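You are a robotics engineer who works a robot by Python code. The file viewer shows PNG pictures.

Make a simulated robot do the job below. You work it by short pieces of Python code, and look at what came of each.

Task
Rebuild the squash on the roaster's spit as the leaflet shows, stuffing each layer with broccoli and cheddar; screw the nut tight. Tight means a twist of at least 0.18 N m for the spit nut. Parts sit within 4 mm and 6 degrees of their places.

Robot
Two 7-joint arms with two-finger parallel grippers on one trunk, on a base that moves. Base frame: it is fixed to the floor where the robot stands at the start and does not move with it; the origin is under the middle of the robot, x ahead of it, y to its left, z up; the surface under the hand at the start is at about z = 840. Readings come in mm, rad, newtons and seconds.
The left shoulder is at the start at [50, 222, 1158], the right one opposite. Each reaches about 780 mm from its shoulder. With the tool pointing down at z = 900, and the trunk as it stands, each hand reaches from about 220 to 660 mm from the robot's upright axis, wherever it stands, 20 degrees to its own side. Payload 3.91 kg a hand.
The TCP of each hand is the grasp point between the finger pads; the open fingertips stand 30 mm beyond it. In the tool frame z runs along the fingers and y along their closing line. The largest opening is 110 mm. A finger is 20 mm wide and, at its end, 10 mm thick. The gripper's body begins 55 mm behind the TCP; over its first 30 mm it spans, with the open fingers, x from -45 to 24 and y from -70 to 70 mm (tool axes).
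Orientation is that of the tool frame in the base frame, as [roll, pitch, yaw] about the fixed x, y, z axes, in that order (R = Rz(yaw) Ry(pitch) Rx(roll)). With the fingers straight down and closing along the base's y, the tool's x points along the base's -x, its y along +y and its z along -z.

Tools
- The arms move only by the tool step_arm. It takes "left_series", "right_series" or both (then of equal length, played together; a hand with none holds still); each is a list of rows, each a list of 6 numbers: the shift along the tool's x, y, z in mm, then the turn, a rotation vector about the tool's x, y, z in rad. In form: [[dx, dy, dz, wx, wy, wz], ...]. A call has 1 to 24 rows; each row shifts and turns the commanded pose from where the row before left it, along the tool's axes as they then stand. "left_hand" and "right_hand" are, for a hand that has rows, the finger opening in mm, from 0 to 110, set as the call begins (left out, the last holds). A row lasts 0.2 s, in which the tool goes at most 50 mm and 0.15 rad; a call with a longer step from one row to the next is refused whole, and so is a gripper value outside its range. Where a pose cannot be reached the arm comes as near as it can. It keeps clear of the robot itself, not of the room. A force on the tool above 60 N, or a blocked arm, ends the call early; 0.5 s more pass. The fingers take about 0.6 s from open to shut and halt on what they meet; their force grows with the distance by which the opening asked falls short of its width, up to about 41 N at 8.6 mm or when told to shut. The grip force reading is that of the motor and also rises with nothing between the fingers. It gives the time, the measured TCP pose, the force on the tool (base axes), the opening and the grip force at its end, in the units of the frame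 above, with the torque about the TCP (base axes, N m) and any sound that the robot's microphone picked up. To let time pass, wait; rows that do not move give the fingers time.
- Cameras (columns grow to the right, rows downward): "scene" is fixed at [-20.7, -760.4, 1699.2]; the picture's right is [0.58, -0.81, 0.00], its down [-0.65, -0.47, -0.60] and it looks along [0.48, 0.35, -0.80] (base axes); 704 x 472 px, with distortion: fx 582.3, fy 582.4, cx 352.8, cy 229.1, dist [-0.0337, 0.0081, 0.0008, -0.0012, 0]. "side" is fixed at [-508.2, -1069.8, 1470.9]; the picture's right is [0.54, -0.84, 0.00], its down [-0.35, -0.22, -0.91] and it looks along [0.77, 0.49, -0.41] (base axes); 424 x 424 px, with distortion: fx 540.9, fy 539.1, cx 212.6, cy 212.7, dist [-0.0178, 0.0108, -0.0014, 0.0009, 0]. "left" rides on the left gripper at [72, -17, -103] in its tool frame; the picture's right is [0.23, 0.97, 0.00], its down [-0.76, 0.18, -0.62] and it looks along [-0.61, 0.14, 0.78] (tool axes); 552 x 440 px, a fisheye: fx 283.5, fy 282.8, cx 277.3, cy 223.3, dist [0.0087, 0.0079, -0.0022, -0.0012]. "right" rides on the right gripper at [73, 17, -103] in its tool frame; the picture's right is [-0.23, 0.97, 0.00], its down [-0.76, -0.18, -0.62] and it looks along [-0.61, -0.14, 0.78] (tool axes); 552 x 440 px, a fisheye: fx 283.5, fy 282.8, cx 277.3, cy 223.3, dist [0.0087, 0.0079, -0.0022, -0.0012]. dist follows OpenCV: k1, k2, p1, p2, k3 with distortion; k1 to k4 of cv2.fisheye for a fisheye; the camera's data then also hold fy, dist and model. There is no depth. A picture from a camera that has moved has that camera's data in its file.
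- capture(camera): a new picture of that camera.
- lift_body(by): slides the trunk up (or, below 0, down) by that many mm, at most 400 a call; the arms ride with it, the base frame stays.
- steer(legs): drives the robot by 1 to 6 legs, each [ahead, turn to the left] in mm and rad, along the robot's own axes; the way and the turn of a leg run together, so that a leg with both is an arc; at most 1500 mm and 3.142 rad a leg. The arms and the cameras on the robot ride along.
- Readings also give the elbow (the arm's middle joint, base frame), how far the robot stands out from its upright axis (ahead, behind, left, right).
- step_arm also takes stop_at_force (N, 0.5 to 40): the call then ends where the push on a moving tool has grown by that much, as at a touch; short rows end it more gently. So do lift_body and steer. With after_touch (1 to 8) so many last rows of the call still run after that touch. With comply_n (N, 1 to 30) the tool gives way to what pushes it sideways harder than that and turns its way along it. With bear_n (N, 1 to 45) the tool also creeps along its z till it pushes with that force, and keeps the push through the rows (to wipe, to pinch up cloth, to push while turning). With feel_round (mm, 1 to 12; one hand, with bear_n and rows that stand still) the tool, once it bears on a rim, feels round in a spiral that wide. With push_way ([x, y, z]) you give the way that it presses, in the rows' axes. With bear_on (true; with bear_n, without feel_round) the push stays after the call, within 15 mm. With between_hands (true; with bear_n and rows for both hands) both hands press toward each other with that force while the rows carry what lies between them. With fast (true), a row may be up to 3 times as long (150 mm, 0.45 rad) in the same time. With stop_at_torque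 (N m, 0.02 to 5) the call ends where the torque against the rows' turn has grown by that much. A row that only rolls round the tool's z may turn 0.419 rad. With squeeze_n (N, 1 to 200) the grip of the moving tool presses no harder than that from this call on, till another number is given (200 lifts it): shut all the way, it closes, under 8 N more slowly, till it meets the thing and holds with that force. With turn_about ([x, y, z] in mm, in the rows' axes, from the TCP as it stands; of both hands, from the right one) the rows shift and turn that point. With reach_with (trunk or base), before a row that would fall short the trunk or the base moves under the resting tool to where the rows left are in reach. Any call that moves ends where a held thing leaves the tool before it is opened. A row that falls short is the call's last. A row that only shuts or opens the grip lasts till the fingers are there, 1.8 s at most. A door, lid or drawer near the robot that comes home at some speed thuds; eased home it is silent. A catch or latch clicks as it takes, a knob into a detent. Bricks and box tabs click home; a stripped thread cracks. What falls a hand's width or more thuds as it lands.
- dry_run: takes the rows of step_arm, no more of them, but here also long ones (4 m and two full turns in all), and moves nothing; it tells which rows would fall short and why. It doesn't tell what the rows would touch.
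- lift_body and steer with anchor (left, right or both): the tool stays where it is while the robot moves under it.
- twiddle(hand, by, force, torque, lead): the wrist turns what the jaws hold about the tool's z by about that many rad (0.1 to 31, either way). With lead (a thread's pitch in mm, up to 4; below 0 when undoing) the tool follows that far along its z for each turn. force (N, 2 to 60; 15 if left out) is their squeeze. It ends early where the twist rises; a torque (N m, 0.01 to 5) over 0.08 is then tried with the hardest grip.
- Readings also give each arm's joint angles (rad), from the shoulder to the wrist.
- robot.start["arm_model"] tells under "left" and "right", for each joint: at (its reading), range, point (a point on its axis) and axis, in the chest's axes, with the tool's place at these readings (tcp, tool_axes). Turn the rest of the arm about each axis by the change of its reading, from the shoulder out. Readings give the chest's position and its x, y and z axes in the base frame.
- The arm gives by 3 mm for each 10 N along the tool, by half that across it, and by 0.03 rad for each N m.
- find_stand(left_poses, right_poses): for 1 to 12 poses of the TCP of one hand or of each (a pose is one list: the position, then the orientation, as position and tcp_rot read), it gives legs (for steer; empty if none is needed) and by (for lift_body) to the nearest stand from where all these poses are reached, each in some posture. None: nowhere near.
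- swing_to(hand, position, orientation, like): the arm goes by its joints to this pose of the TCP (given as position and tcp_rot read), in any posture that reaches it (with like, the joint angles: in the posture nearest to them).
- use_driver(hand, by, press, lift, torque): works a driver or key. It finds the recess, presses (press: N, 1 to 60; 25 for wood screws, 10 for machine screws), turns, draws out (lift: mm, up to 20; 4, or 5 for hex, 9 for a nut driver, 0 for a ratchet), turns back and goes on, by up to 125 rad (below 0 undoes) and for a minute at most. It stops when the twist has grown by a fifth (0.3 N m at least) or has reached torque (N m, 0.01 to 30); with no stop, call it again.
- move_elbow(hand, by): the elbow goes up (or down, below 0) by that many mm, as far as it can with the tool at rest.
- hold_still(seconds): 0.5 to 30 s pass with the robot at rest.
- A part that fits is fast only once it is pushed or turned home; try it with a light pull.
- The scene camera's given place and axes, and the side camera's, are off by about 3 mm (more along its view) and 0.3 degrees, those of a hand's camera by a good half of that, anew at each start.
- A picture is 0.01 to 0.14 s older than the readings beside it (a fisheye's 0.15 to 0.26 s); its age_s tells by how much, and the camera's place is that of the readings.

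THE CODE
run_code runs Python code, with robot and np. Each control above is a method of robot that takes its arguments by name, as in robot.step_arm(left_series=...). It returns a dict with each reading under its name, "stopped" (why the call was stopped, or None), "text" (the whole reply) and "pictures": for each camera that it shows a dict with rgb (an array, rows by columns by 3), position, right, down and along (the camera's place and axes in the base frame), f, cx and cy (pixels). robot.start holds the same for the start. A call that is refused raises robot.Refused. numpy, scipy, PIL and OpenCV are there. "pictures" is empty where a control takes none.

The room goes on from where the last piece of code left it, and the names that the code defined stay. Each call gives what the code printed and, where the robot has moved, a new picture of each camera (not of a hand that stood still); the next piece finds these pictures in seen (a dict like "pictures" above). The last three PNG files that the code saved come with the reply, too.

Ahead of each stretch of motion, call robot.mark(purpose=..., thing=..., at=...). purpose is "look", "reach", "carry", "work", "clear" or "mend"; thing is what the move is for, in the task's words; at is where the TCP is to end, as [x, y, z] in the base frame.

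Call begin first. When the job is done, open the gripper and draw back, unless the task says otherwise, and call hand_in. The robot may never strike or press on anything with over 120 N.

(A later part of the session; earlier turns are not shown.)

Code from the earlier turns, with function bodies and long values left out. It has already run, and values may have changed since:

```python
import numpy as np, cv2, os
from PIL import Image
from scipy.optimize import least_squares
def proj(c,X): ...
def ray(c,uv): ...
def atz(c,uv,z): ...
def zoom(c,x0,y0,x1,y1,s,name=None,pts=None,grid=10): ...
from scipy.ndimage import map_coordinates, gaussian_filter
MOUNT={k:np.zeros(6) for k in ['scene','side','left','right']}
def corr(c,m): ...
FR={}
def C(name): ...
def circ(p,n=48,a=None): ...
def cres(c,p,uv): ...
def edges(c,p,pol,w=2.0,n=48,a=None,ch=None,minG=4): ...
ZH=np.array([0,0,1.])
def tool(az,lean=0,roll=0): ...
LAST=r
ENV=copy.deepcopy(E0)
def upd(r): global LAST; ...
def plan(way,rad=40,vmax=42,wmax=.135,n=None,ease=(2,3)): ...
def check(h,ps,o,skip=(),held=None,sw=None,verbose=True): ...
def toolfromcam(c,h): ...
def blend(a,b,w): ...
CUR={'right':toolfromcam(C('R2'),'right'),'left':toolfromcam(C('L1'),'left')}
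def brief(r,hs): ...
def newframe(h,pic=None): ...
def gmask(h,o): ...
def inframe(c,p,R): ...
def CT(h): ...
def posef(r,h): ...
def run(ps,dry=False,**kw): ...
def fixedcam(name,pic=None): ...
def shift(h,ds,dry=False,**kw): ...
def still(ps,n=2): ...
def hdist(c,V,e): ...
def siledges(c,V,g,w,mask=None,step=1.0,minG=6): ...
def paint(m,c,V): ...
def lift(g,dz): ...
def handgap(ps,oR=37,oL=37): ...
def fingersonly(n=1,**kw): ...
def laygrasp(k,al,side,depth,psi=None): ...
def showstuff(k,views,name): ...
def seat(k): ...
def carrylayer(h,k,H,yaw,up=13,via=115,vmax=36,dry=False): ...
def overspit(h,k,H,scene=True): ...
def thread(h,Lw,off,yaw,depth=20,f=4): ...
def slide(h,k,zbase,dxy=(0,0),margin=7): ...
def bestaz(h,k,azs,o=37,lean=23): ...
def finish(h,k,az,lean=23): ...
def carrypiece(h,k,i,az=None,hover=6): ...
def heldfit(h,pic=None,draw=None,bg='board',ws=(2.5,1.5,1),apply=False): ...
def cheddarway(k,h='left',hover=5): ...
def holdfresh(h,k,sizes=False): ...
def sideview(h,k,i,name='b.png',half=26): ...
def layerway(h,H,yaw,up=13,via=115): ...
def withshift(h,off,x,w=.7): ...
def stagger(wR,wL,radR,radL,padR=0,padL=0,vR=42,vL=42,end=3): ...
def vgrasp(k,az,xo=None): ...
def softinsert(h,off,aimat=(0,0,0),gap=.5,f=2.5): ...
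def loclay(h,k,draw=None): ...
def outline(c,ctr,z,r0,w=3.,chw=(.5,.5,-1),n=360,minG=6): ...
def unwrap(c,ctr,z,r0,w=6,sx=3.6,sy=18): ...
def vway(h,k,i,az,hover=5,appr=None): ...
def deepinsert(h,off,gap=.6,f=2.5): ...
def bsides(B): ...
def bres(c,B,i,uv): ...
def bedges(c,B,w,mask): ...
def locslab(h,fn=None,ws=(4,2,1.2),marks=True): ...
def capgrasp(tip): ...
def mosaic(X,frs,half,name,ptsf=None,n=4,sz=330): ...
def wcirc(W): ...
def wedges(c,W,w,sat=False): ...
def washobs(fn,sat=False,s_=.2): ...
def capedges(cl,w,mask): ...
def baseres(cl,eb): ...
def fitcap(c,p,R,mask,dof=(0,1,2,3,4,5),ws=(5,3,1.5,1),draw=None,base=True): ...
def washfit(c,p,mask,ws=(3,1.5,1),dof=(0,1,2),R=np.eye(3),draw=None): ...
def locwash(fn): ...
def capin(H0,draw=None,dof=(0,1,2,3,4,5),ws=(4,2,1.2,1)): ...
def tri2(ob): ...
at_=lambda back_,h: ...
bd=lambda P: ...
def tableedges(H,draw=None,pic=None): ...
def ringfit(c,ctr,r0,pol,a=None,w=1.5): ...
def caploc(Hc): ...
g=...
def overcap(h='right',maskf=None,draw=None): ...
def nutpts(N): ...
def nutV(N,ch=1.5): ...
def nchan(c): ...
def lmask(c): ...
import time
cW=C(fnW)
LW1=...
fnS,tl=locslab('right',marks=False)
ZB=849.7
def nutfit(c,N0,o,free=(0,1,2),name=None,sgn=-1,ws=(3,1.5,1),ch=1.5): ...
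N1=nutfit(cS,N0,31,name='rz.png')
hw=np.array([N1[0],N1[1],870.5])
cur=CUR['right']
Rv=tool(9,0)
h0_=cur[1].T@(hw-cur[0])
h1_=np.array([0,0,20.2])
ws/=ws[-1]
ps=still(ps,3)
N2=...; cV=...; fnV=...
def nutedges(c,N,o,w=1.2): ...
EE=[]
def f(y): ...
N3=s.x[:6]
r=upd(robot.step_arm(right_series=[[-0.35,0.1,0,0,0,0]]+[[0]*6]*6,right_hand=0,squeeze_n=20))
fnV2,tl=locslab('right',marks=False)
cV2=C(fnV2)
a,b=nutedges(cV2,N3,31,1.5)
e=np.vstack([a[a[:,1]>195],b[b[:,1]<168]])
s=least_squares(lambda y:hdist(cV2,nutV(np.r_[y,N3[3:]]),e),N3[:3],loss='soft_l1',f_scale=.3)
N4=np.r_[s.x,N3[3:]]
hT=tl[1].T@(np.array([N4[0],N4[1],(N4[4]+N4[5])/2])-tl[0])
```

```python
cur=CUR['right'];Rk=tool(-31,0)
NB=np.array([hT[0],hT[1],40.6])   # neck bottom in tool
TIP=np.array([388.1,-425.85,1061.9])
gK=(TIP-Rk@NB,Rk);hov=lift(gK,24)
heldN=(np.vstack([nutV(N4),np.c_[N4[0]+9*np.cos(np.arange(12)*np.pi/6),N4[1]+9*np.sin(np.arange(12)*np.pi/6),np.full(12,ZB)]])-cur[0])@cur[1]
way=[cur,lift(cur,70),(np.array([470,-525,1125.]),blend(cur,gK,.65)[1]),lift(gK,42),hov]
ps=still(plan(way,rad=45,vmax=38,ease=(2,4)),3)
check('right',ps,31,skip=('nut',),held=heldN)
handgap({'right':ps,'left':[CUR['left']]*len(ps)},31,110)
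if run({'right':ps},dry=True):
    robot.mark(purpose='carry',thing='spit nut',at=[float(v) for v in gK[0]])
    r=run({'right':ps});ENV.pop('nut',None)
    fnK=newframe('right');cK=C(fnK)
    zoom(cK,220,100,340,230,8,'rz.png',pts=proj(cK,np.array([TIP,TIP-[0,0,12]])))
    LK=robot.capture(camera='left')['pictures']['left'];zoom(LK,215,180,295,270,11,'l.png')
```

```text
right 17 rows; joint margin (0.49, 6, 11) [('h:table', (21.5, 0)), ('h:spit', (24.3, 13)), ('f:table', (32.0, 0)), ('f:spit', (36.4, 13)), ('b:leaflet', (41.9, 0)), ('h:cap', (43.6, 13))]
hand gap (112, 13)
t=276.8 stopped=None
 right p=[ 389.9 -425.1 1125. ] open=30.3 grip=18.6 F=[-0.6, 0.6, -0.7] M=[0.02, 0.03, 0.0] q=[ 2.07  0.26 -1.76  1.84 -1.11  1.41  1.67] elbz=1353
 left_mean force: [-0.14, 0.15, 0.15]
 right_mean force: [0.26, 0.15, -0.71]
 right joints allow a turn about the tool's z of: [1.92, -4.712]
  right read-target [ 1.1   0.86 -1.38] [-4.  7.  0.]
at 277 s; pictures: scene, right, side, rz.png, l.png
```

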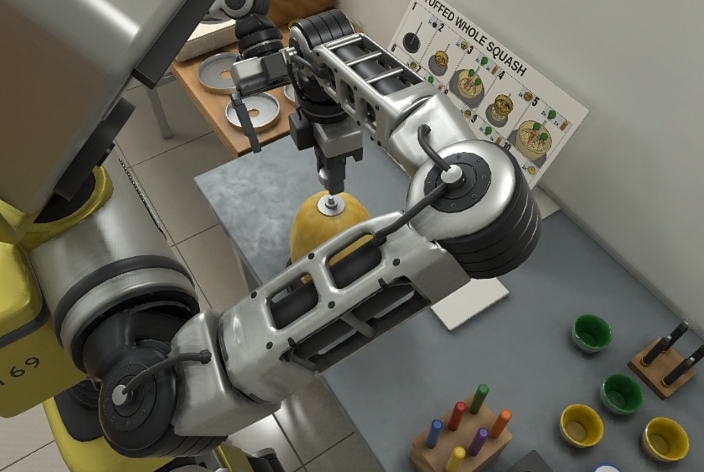

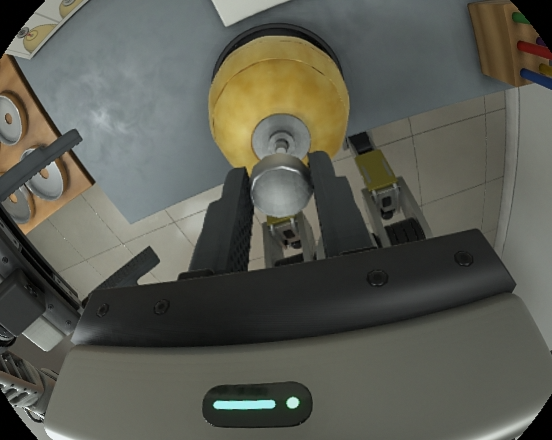

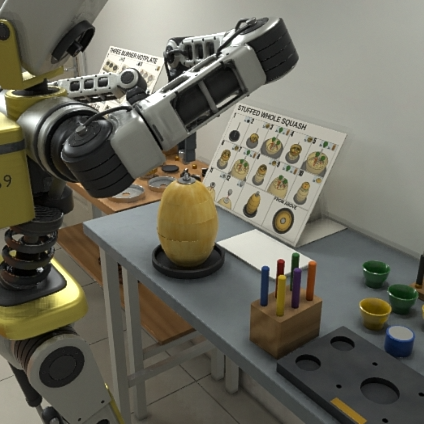

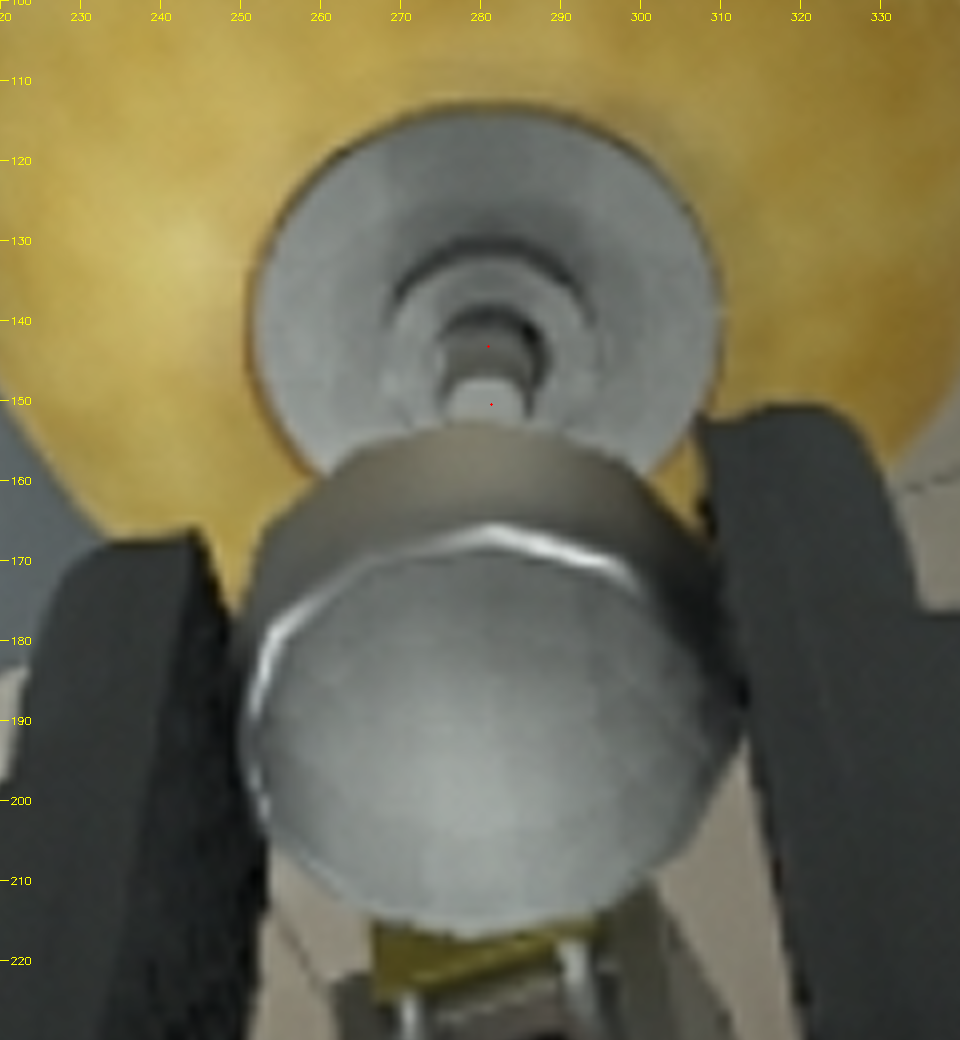

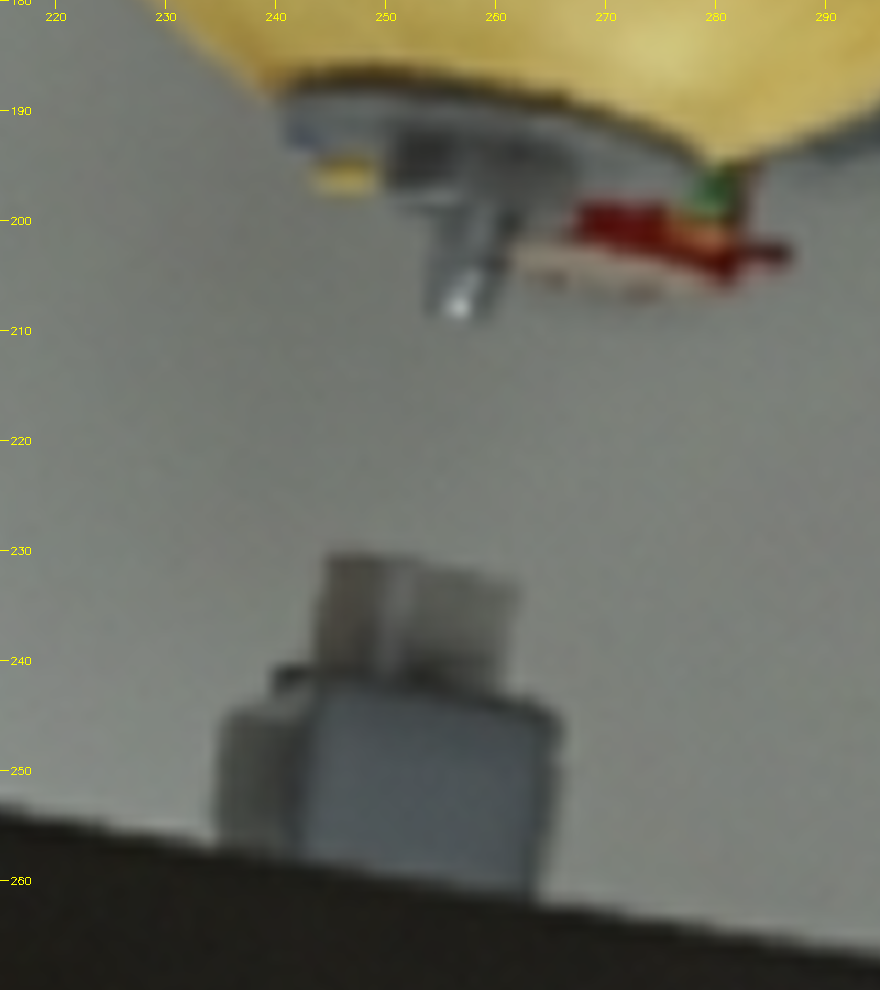

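```python
from scipy.ndimage import map_coordinates
def washer2(c,mask,p0,ws=(3,1.5,1),dof=(0,1,2)):
    p=np.array(p0,float);cs=[([0,0,-5.9,19.85],96),([0,0,0,4.85],32)]
    for w in ws:
        cl=inframe(c,p,np.eye(3));cc,n=cs[0];a=np.linspace(0,2*np.pi,n,endpoint=False);uv=proj(cl,circ(cc,a=a)).round().astype(int);ok=mask[uv[:,1],uv[:,0]]==0
        e=edges(cl,cc,-1,w,a=a[ok],ch=(0,0,1),minG=5)
        def f(x):
            y=np.zeros(3);y[list(dof)]=x;return cres(inframe(c,p+y,np.eye(3)),cc,e)
        s=least_squares(f,np.zeros(len(dof)),loss='cauchy',f_scale=.3);p[list(dof)]+=s.x
    return p,e,np.median(np.abs(s.fun))
mW=gmask('right',43);pW,eW,rW=washer2(cW,mW,[388.1,-425.85,1050.]);print('W',pW,len(eW),rW)
NUTT=np.vstack([(nutV(N4)-toolfromcam(cV2,'right')[0])@toolfromcam(cV2,'right')[1]])
mK=gmask('right',32);paint(mK,CT('right'),NUTT*[1.08,1.08,1])
pK,eK,rK=washer2(cK,mK,[388.1,-425.85,1050.]);print('K',pK,len(eK),rK)
pW2,_,r2=washer2(cW,mW,[388.1,-425.85,1050.],dof=(0,1));pK2,_,r3=washer2(cK,mK,[388.1,-425.85,1050.],dof=(0,1));print(pW2,r2,pK2,r3)
tW=toolfromcam(cW,'right');tK=toolfromcam(cK,'right');print(tW[0],tK[0])
def spitpts(c,T): return np.vstack([proj(c,circ([T[0],T[1],T[2],2.9],24)),proj(c,circ([T[0],T[1],T[2]-1.1,4.0],24))])
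zoom(cW,255,160,300,205,20,'a.png',pts=np.vstack([spitpts(cW,pW2+[0,0,11.9]),proj(cW,circ([*pW2,4.85],24)),proj(cW,circ([*pW2,8.2],32))]))
zoom(cK,258,120,304,165,20,'b.png',pts=np.vstack([spitpts(cK,pK2+[0,0,11.9]),proj(cK,circ([*pK2,4.85],24)),proj(cK,circ([*pK2,8.2],32))]))
```

```text
W [ 387.47 -426.38 1051.26] 89 0.18792120522552536
K [ 386.93 -424.74 1049.06] 64 0.1032095996106825
[ 386.95 -425.93 1050.  ] 0.29852067180106223 [ 387.13 -424.92 1050.  ] 0.10770406936042334
[ 388.06 -428.2  1077.39] [ 389.91 -425.11 1125.52]
at 277 s; pictures: a.png, b.png
```

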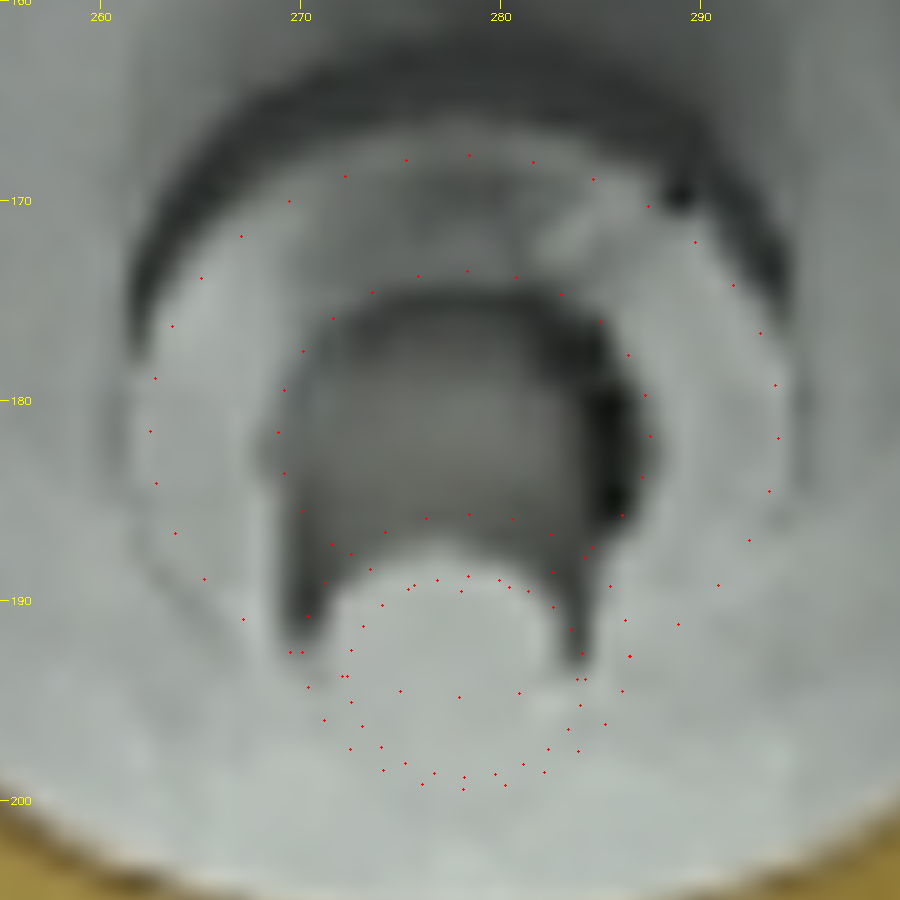

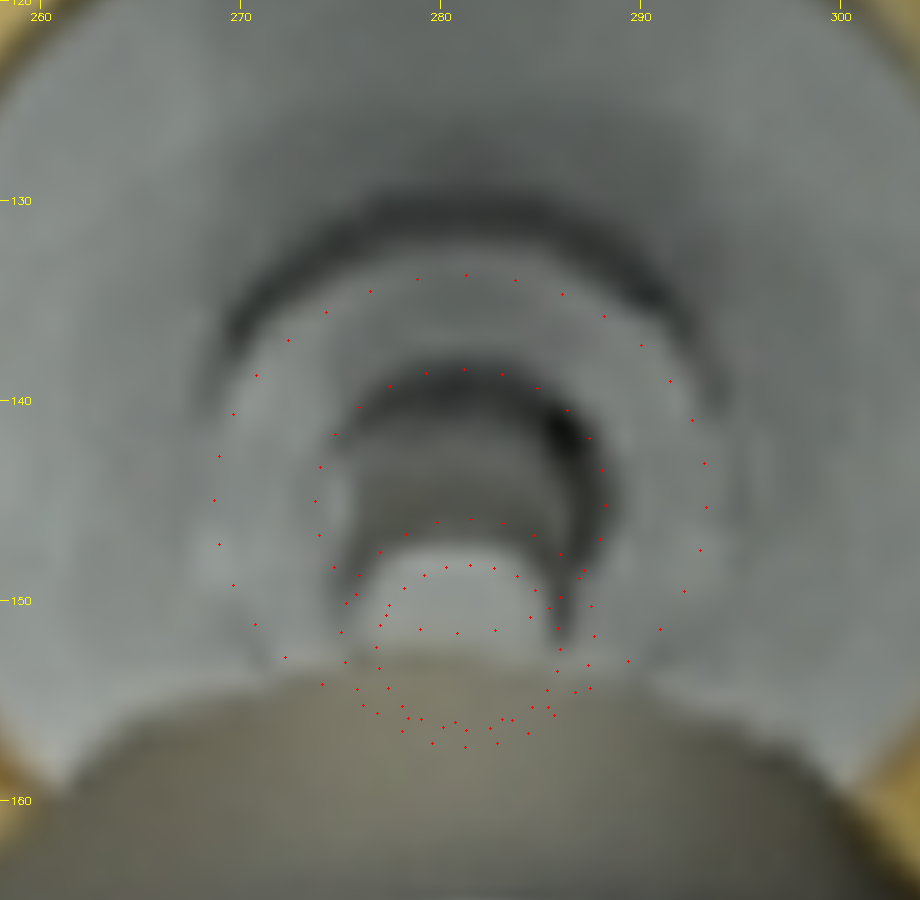

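```python
fnL=newframe('left');cL=C(fnL)
def rayhit(c,uv,P0):  # point on the ray nearest to the vertical axis at P0
    d=ray(c,np.array(uv,float))[0];o=c['position'];t=((P0[:2]-o[:2])@d[:2])/(d[:2]@d[:2]);return o+d*t
dL=TIP-cL['position'];dL[2]=0;dL/=np.linalg.norm(dL);sL=np.cross(ZH,dL);print(dL,sL,cL['position'])
def slabview(c,P0,z0,z1,half=22,res=.1):
    s=np.arange(-half,half+1e-6,res);z=np.arange(z1,z0-1e-6,-res);P=np.array([P0[0],P0[1],0])+s[None,:,None]*sL+z[:,None,None]*ZH
    uv=proj(c,P.reshape(-1,3));img=np.stack([map_coordinates(c['rgb'][...,k].astype(float),[uv[:,1],uv[:,0]],order=3).reshape(len(z),len(s)) for k in range(3)],-1)
    return img,s,z
def showslab(img,s,z,name,k=1.4):
    im=np.clip((img-40)*2,0,255).astype(np.uint8);im=np.ascontiguousarray(cv2.resize(im,None,fx=k,fy=k));res=s[1]-s[0]
    for x in range(int(s[0])//5*5+5,int(s[-1]),5):
        X=int((x-s[0])/res*k);cv2.line(im,(X,0),(X,10),(255,255,0));cv2.putText(im,str(x),(X-8,24),0,.4,(255,255,0))
    for y in range(int(z[-1])//5*5+5,int(z[0]),5):
        Y=int((z[0]-y)/res*k);cv2.line(im,(0,Y),(10,Y),(255,255,0));cv2.putText(im,str(y),(12,Y+4),0,.4,(255,255,0))
    Image.fromarray(im).save(name)
img,s_,z_=slabview(cL,TIP,1038,1110);showslab(img,s_,z_,'l.png')
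import matplotlib;matplotlib.use('Agg');import matplotlib.pyplot as plt
fig,ax=plt.subplots(2,2,figsize=(13,8));g=img.mean(2)
for zz in (1054,1056,1058,1060): ax[0,0].plot(s_,g[np.argmin(abs(z_-zz))],label=str(zz))
for zz in (1087,1089,1091,1093): ax[0,1].plot(s_,g[np.argmin(abs(z_-zz))],label=str(zz))
for ss in (-3,-2,0,2,3): ax[1,0].plot(z_,g[:,np.argmin(abs(s_-ss))],label=str(ss))
for ss in (-7,-5,5,7): ax[1,1].plot(z_,g[:,np.argmin(abs(s_-ss))],label=str(ss))
for a in ax.ravel(): a.grid();a.legend()
ax[0,0].set_xlim(-10,10);ax[0,1].set_xlim(-14,14);ax[1,0].set_xlim(1055,1092);ax[1,1].set_xlim(1078,1102);plt.tight_layout();plt.savefig('p.png',dpi=80)
```

```text
[-0.42 -0.91  0.  ] [ 0.91 -0.42  0.  ] [ 505.61 -169.48 1094.8 ]
Traceback (most recent call last):
  File "code214", line 17, in <module>
    import matplotlib;matplotlib.use('Agg');import matplotlib.pyplot as plt
    ^^^^^^^^^^^^^^^^^
ModuleNotFoundError: No module named 'matplotlib'
at 277 s; pictures: l.png
```

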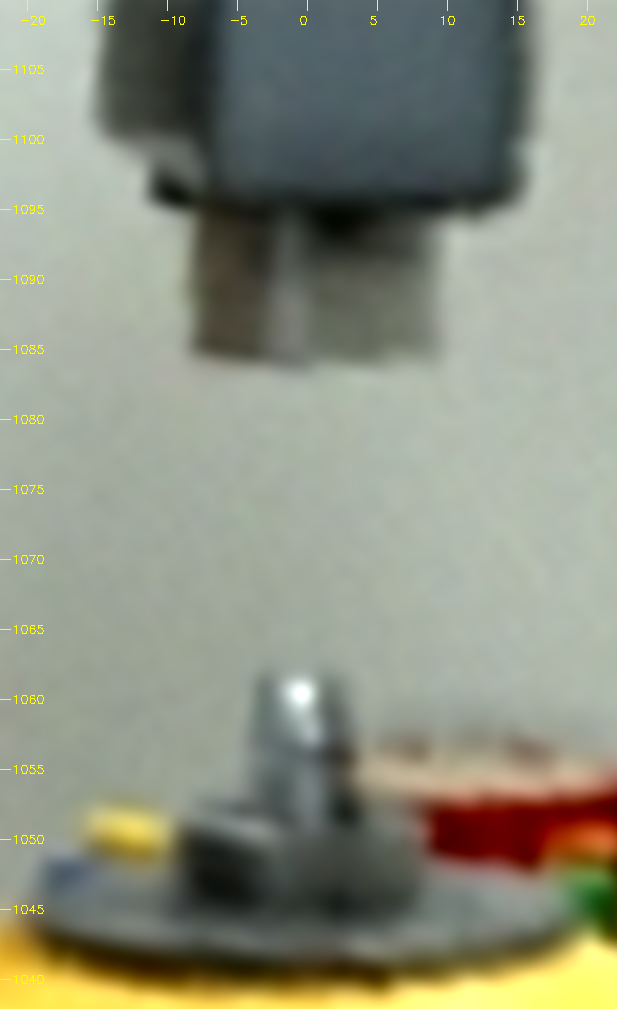

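```python
def lr(img,s,z,zr,lo,hi,w=1.5):
    g=img[(z>=zr[0])&(z<=zr[1])].mean(0).mean(1);d=np.gradient(gaussian_filter(g,3),s);out=[]
    for c0,sg in ((lo,-1),(hi,1)):
        m=abs(s-c0)<w;j=np.argmax(sg*d[m]);out.append(s[m][j])
    return np.round(out,2),round(np.mean(out),2),round(out[1]-out[0],2)
def tb(img,s,z,sr,z0,sg,w=2):
    g=img[:,(s>=sr[0])&(s<=sr[1])].mean(1).mean(1);d=np.gradient(gaussian_filter(g,3),z);m=abs(z-z0)<w;return round(z[m][np.argmax(sg*d[m])],2)
print('neck',lr(img,s_,z_,(1086,1089),-8.3,9.6),lr(img,s_,z_,(1090,1093),-8.3,9.6),'head',lr(img,s_,z_,(1102,1107),-14.8,16))
img1,_,_=slabview(corr(FR[fnL]['raw']|{'rgb':LW1['rgb']},MOUNT['left']),TIP,1038,1110)
for im_ in (img,img1): print('tip',lr(im_,s_,z_,(1057.5,1060.5),-3.9,3.4,1.2),lr(im_,s_,z_,(1058.5,1060),-3.9,3.4,1.2),tb(im_,s_,z_,(-3,-2),1061.5,1),tb(im_,s_,z_,(2,3),1061.5,1))
print('neck bottom',tb(img,s_,z_,(-8,-6.5),1084.5,-1),tb(img,s_,z_,(7,9),1084.5,-1),tb(img,s_,z_,(-5,-3),1084.5,-1))
nb=tK[0]+tK[1]@NB;print('neck bottom by right tool',nb,'tool z',tK[1][:,2]*1e3)
for gap in (22,22.5,23):
    T=atz(cK,np.array([280.6,151.6]),nb[2]-gap)[0];d=T-nb;print(gap,T,'tip-neck',d,'along sL',d@sL,'dL',d@dL)
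```

```text
neck (array([-8.2,  9.2]), np.float64(0.5), np.float64(17.4)) (array([-8.4,  9.4]), np.float64(0.5), np.float64(17.8)) head (array([-15.,  16.]), np.float64(0.5), np.float64(31.0))
tip (array([-4. ,  2.9]), np.float64(-0.55), np.float64(6.9)) (array([-4. ,  2.9]), np.float64(-0.55), np.float64(6.9)) 1062.0 1061.7
tip (array([-4.,  3.]), np.float64(-0.5), np.float64(7.0)) (array([-4. ,  2.9]), np.float64(-0.55), np.float64(6.9)) 1059.5 1061.8
neck bottom 1084.6 1084.3 1084.1
neck bottom by right tool [ 389.24 -424.78 1084.92] tool z [  -6.89   -3.56 -999.97]
22 [ 388.24 -425.24 1062.92] tip-neck [ -1.    -0.46 -22.  ] along sL -0.7205001817700728 dL 0.8375262868844195
22.5 [ 388.07 -425.09 1062.42] tip-neck [ -1.17  -0.31 -22.5 ] along sL -0.9362350730608957 dL 0.7727863778565257
23 [ 387.9  -424.95 1061.92] tip-neck [ -1.34  -0.16 -23.  ] along sL -1.1519699643516905 dL 0.7080464688285566
at 277 s; pictures: none, as the robot has not moved
```

```python
CUR['right']=(tK[0],Rk)
d=np.array([-1.22,-0.27,-20.1])
r=shift('right',[d*[min(1,w*1.6),min(1,w*1.6),w] for w in (.2,.5,.78,.94,1,1,1,1)])
def nutcheck(name='l.png'):
    fn=newframe('right');c=C(fn);t=toolfromcam(c,'right');m=gmask('right',LAST['right_opening']+1.5);paint(m,CT('right'),NUTT*[1.08,1.08,1])
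    cl=C(newframe('left'));img,s,z=slabview(cl,TIP,1036,1100);showslab(img,s,z,name)
    return fn,c,t,m,img,s,z
fnK2,cK2,tK2,mK2,img,s_,z_=nutcheck()
pK3,e,r3=washer2(cK2,mK2,pK2,dof=(0,1));print(pK3,len(e),r3,tK2[0],tK2[0]+tK2[1]@NB)
zoom(cK2,220,110,340,230,8,'rz.png',pts=e)
print('neck',lr(img,s_,z_,(1066,1069),-9.2,8.5),lr(img,s_,z_,(1070,1073),-9.2,8.5),'head',lr(img,s_,z_,(1082,1087),-16,15))
print('tip',lr(img,s_,z_,(1057.5,1060.5),-3.9,3.,1.2))
print('neck bottom',tb(img,s_,z_,(-9,-7.5),1064.5,-1),tb(img,s_,z_,(6,8),1064.5,-1))
```

```text
t=278.5 stopped=None
 right p=[ 391.5 -426.4 1107.1] open=30.3 grip=18.8 F=[0.0, -0.1, 0.4] M=[0.03, -0.01, -0.02] q=[ 2.06  0.25 -1.8   1.86 -1.13  1.36  1.68] elbz=1350
 left_mean force: [-0.09, -0.01, 0.11]
 right_mean force: [-0.12, 0.02, -0.41]
 right joints allow a turn about the tool's z of: [1.92, -4.712]
  right read-target [ 2.5  -1.38  1.8 ] [-3.  8.  1.]
[ 388.61 -426.18 1050.  ] 50 0.20313808983185633 [ 390.58 -427.07 1107.14] [ 389.87 -426.72 1066.54]
neck (array([-8.9,  8.1]), np.float64(-0.4), np.float64(17.0)) (array([-9.3,  8.3]), np.float64(-0.5), np.float64(17.6)) head (array([-15.6,  14.9]), np.float64(-0.35), np.float64(30.5))
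tip (array([-4. ,  2.5]), np.float64(-0.75), np.float64(6.5))
neck bottom 1064.9 1064.8
at 279 s; pictures: scene, right, side, l.png, rz.png
```

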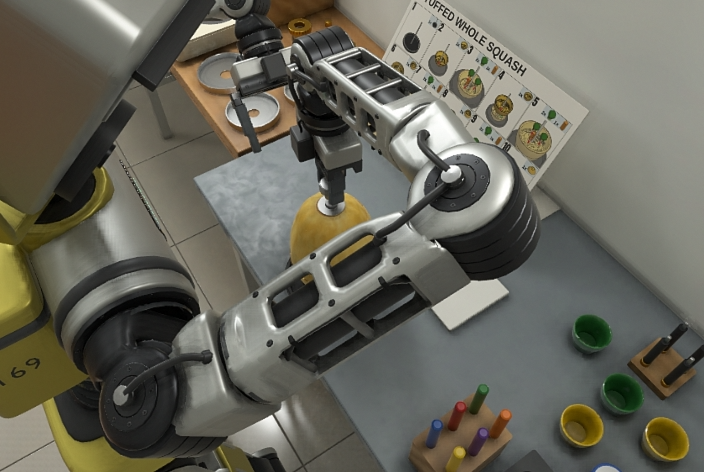

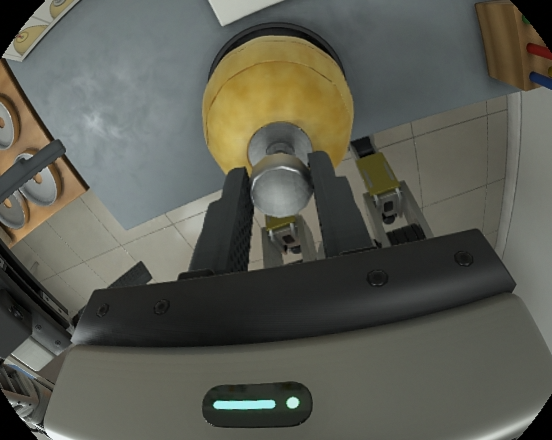

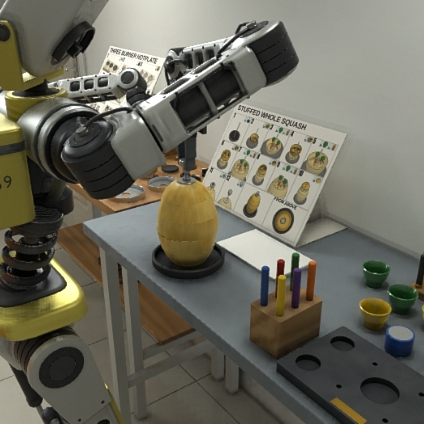

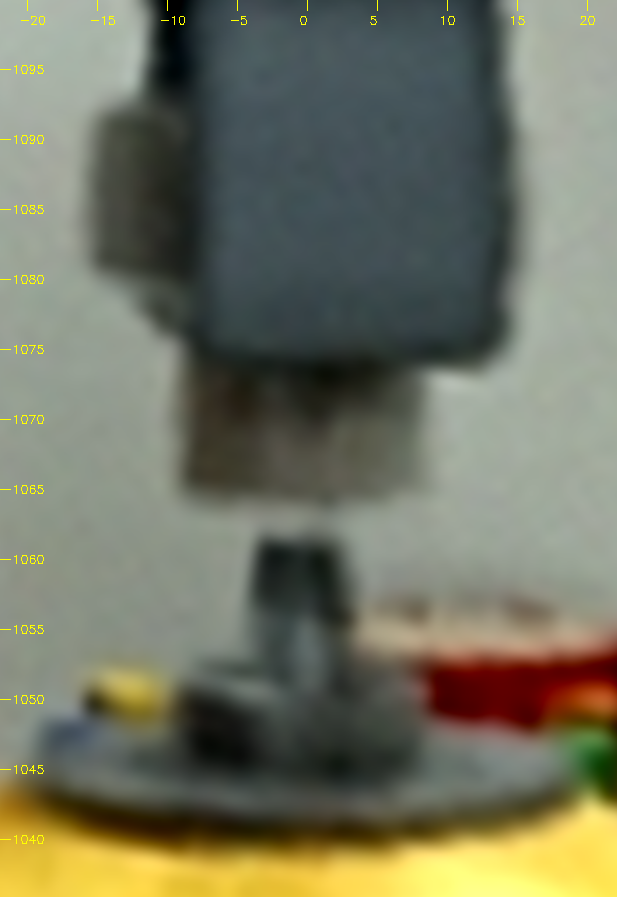

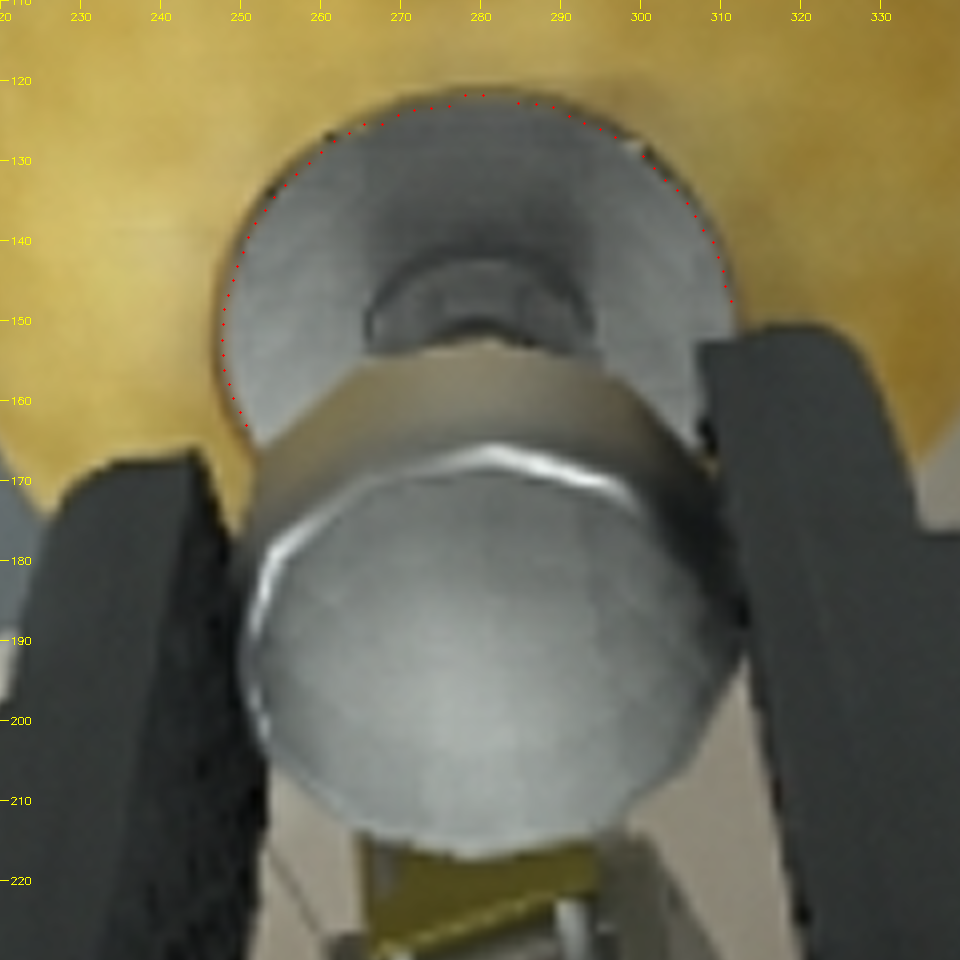

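```python
CUR['right']=(tK2[0]-[0,0,1.24],Rk)
r=shift('right',[[0,0,-d] for d in 1.2+np.arange(18)*.8],stop_at_force=2.5)
print(r['text'])
time.sleep(.3)
fnK3,cK3,tK3,mK3,img,s_,z_=nutcheck()
zoom(cK3,220,110,340,230,8,'rz.png')
```

```text
t=281.3 stopped=stopped in row 11 (right hand): the force on the tool changed by as much as was asked; the commanded pose now lies on the row's line, as far along as the tool got
 right p=[ 388.8 -425.5 1098.6] open=30.3 grip=18.0 F=[0.9, -0.5, -0.1] M=[-0.02, -0.06, 0.0] q=[ 2.05  0.25 -1.81  1.87 -1.15  1.35  1.69] elbz=1345
 right joints allow a turn about the tool's z of: [1.745, -4.712]
 stopped in row 11 (right hand): the force on the tool changed by as much as was asked; the commanded pose now lies on the row's line, as far along as the tool got
  right read-target [-2.09  1.2   7.62] [-3.  6. -1.]
t: 281.3
left_position: [461.0, -288.9, 1078.9]
left_tcp_rot: [-3.141, 0.832, 1.076]
left_wrist_force: [-0.9, 0.2, 0.0]
left_wrist_torque: [0.0, 0.0, -0.01]
left_opening: 110.0
left_gripper_force: 0.0
left_joint angles: [1.075, 1.164, -1.016, 2.042, 2.1, -1.215, -0.951]
left_elbow: [401.5, 90.1, 1161.2]
right_position: [388.8, -425.5, 1098.6]
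right_tcp_rot: [3.136, 0.004, -0.542]
right_wrist_force: [0.9, -0.5, -0.1]
right_wrist_torque: [-0.02, -0.06, 0.0]
right_opening: 30.3
right_gripper_force: 18.0
right_joint angles: [2.051, 0.25, -1.81, 1.873, -1.147, 1.346, 1.689]
right_elbow: [257.7, -674.2, 1345.6]
right joints allow a turn about the tool's z of: [1.745, -4.712]
trunk travel left (down, up): [-457.0, 26.0]
robot x, y, heading: [68.2, -303.1, -0.367]
stands out: [442.0, 293.0, 558.0, 333.0]
chest position: [66.0, -303.7, 1215.1]
chest axes: [[0.9336, -0.3584, -0.0002], [0.3584, 0.9336, 0.0], [0.0002, 0.0, 1.0]]
stopped in row 11 (right hand): the force on the tool changed by as much as was asked; the commanded pose now lies on the row's line, as far along as the tool got
at 281 s; pictures: scene, right, side, l.png, rz.png
```

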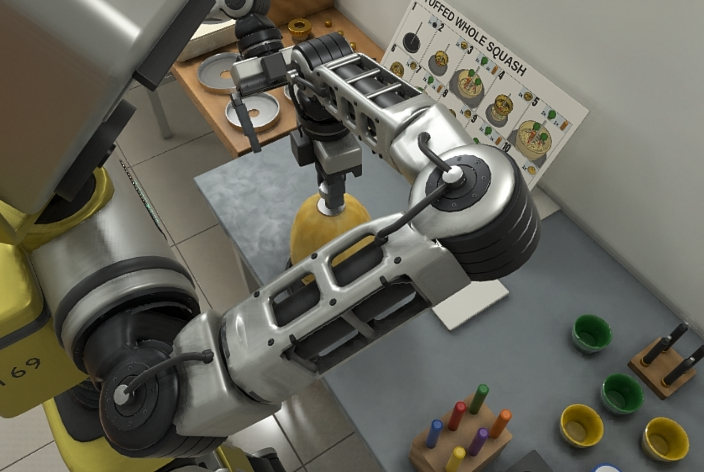

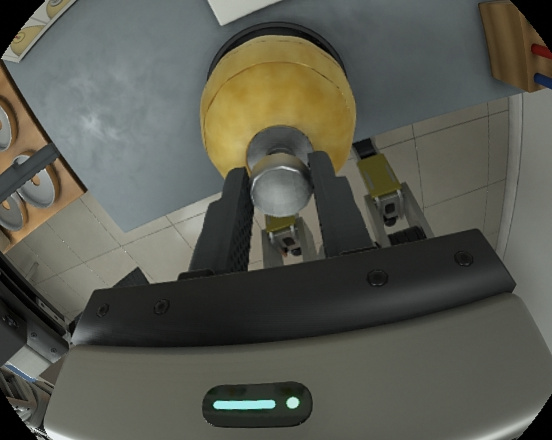

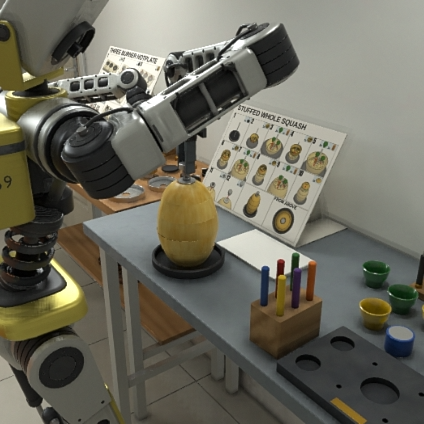

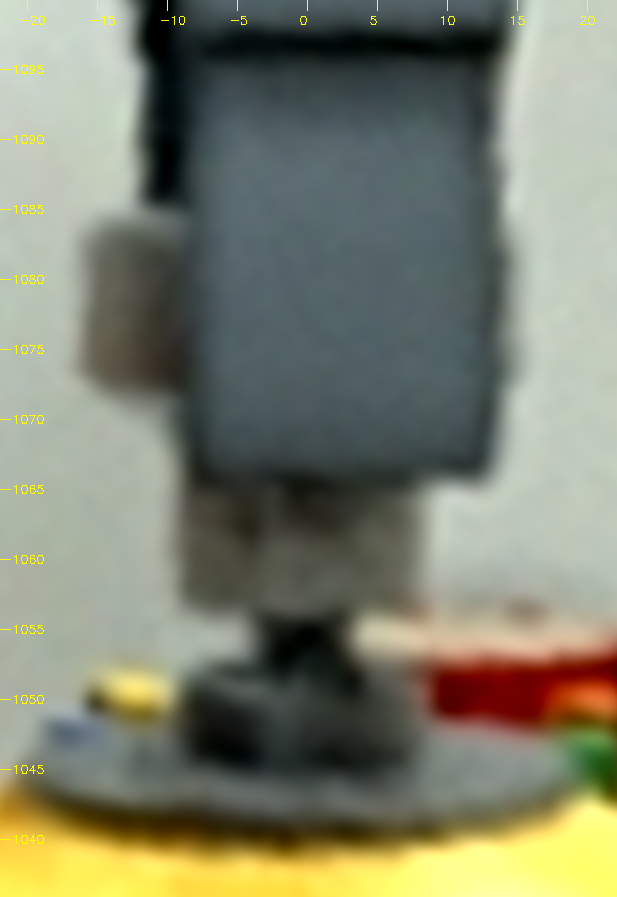

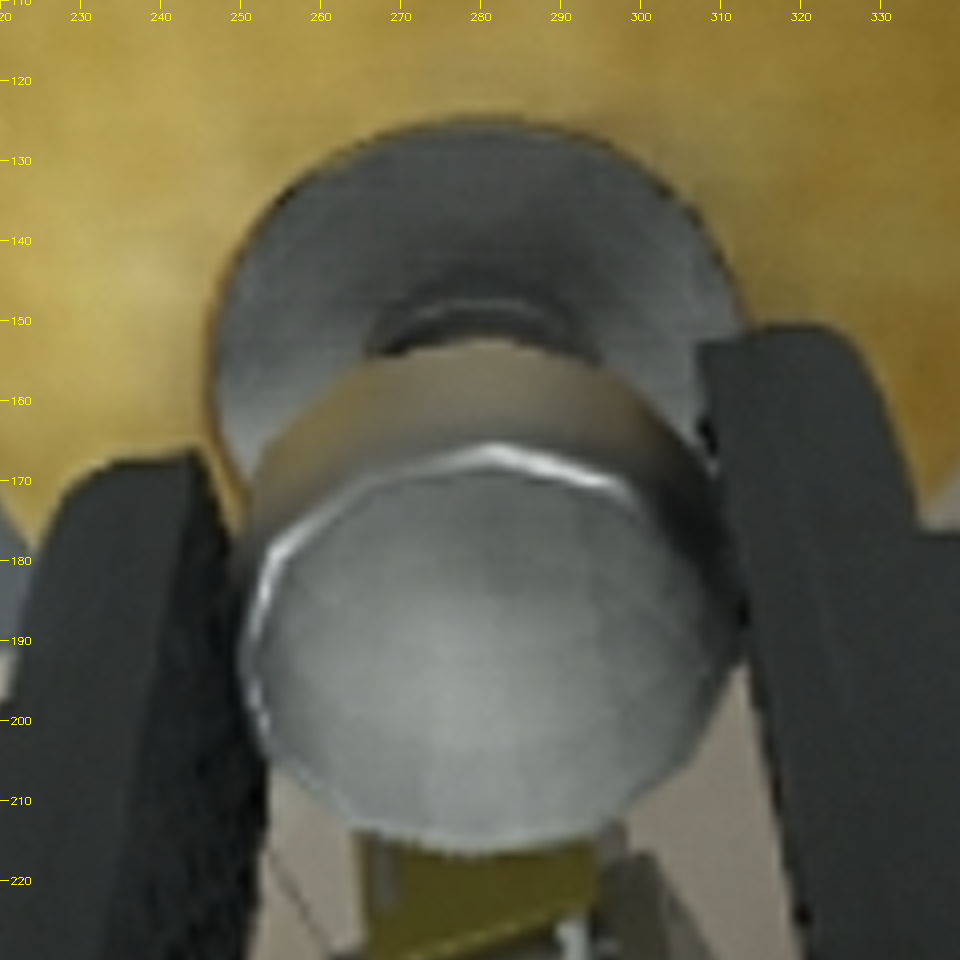

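```python
p0=CUR['right'][0]
handgap({'right':[(p0,tool(a,0)) for a in range(0,360,10)],'left':[CUR['left']]*36},40,110)
S0=fixedcam('scene');D0=fixedcam('side')
robot.mark(purpose='work',thing='spit nut',at=[388.,-426.,1093.])
r=upd(robot.twiddle(hand='right',by=6.3,force=12,torque=0.06,lead=1.25));print(r['text'])
time.sleep(.3)
CUR['right']=posef(LAST,'right')
fnK4,cK4,tK4,mK4,img4,s_,z_=nutcheck()
zoom(cK4,220,110,340,230,8,'rz.png')
```

```text
hand gap (83, 8)
t: 311.1
left_position: [460.8, -288.8, 1079.0]
left_tcp_rot: [-3.141, 0.832, 1.076]
left_wrist_force: [0.2, 0.6, 0.1]
left_mean force: [-0.26, 0.12, 0.07]
left_wrist_torque: [0.0, 0.03, -0.02]
left_opening: 110.0
left_gripper_force: 0.0
left_joint angles: [1.073, 1.164, -1.018, 2.042, 2.098, -1.213, -0.953]
left_elbow: [400.6, 88.3, 1162.6]
right_position: [388.2, -425.3, 1096.4]
right_tcp_rot: [-3.139, 0.006, -0.572]
right_wrist_force: [-0.7, -0.9, 0.0]
right_mean force: [0.06, -0.25, 0.05]
right_wrist_torque: [-0.02, -0.01, 0.02]
right_opening: 48.2
right_gripper_force: 0.0
right_joint angles: [1.89, 0.281, -1.653, 1.88, -1.271, 1.482, 1.78]
right_elbow: [269.9, -688.1, 1306.3]
trunk travel left (down, up): [-457.0, 26.0]
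robot x, y, heading: [68.2, -303.1, -0.367]
stands out: [441.0, 293.0, 558.0, 337.0]
chest position: [65.8, -304.9, 1215.8]
chest axes: [[0.9336, -0.3584, 0.0], [0.3584, 0.9336, 0.0], [0.0, 0.0, 1.0]]
fingers rolled: 6.301
strokes: 3
at 311 s; pictures: scene, right, side, l.png, rz.png
```

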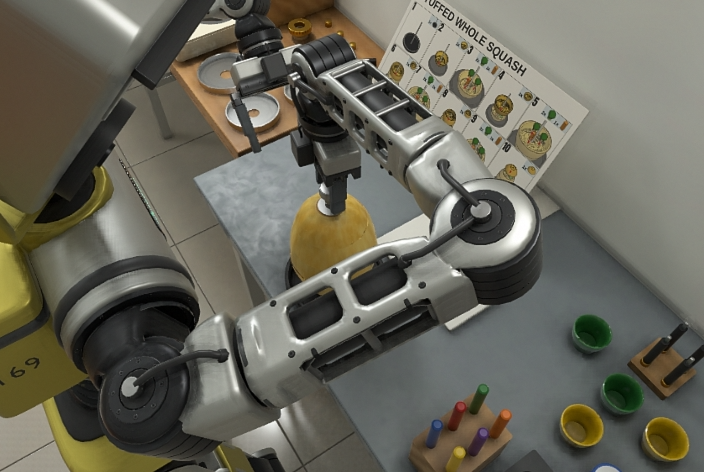

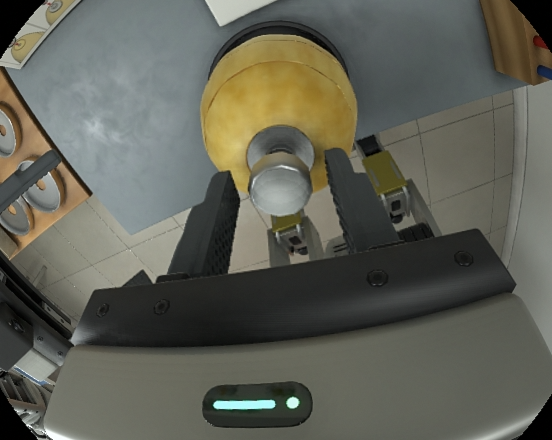

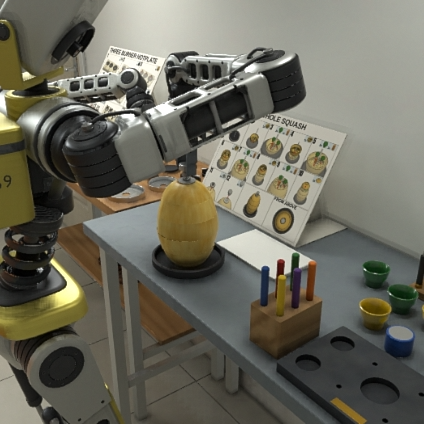

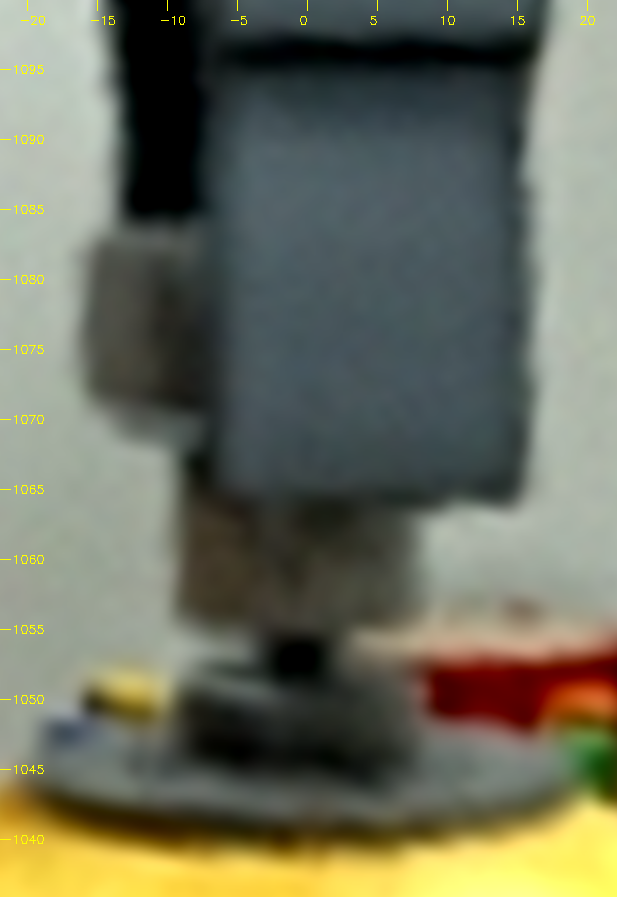

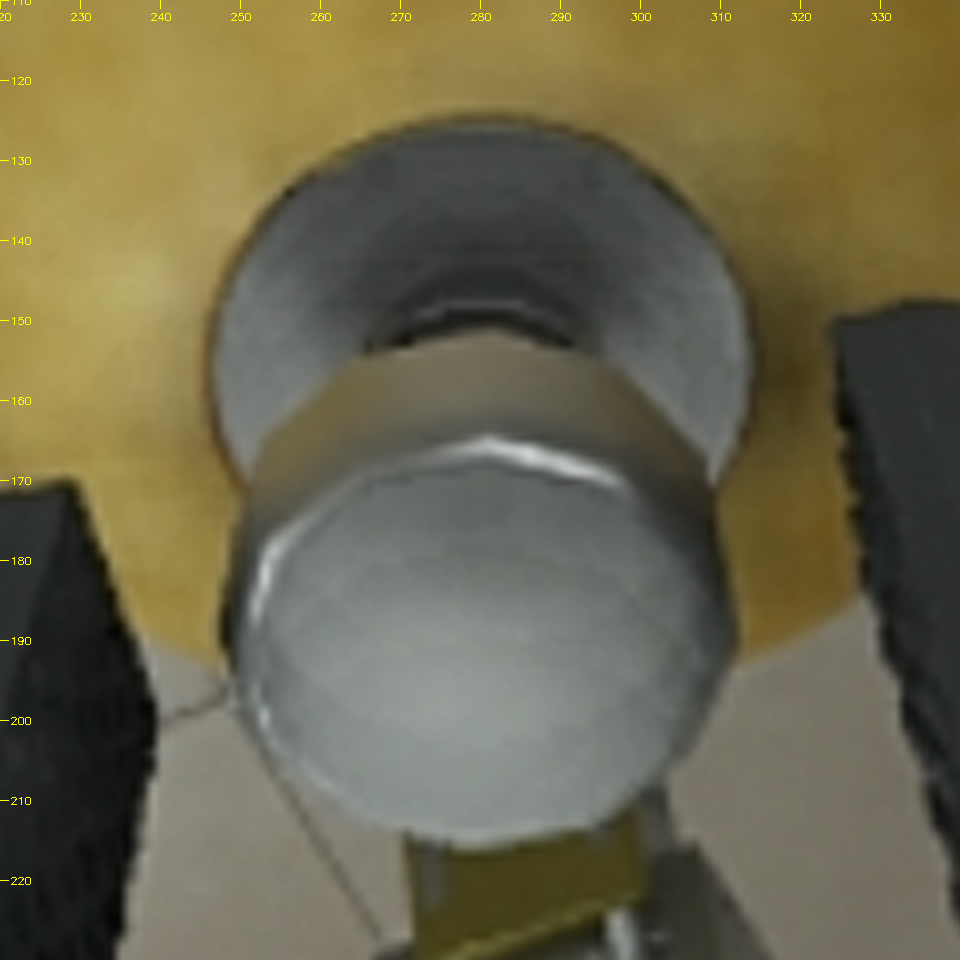

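```python
r=upd(robot.twiddle(hand='right',by=25,force=12,torque=0.06,lead=1.25));print(r['text'])
time.sleep(.3)
CUR['right']=posef(LAST,'right')
fnK5,cK5,tK5,mK5,img5,s_,z_=nutcheck()
zoom(cK5,220,110,340,230,8,'rz.png')
```

```text
t: 377.4
left_position: [460.9, -288.8, 1079.0]
left_tcp_rot: [-3.141, 0.832, 1.076]
left_wrist_force: [-0.5, 0.0, 0.7]
left_mean force: [0.01, -0.22, 0.06]
left_wrist_torque: [0.0, 0.01, 0.02]
left_opening: 110.0
left_gripper_force: 0.1
left_joint angles: [1.075, 1.164, -1.016, 2.042, 2.1, -1.213, -0.951]
left_elbow: [403.5, 89.1, 1160.1]
right_position: [386.9, -424.3, 1093.3]
right_tcp_rot: [3.141, 0.006, -1.982]
right_wrist_force: [-0.5, -0.3, -0.3]
right_mean force: [-0.14, 0.17, 0.15]
right_wrist_torque: [-0.01, 0.0, 0.02]
right_opening: 47.8
right_gripper_force: 0.1
right_joint angles: [2.265, 0.175, -2.042, 1.885, -0.949, 1.117, 3.009]
right_elbow: [238.5, -648.7, 1398.8]
trunk travel left (down, up): [-458.0, 25.0]
robot x, y, heading: [68.2, -303.1, -0.367]
stands out: [441.0, 293.0, 558.0, 319.0]
chest position: [66.8, -304.8, 1215.2]
chest axes: [[0.9336, -0.3584, 0.0], [0.3584, 0.9336, 0.0], [0.0, 0.0, 1.0]]
fingers rolled: 17.104
strokes: 6
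at 377 s; pictures: scene, right, side, l.png, rz.png
```

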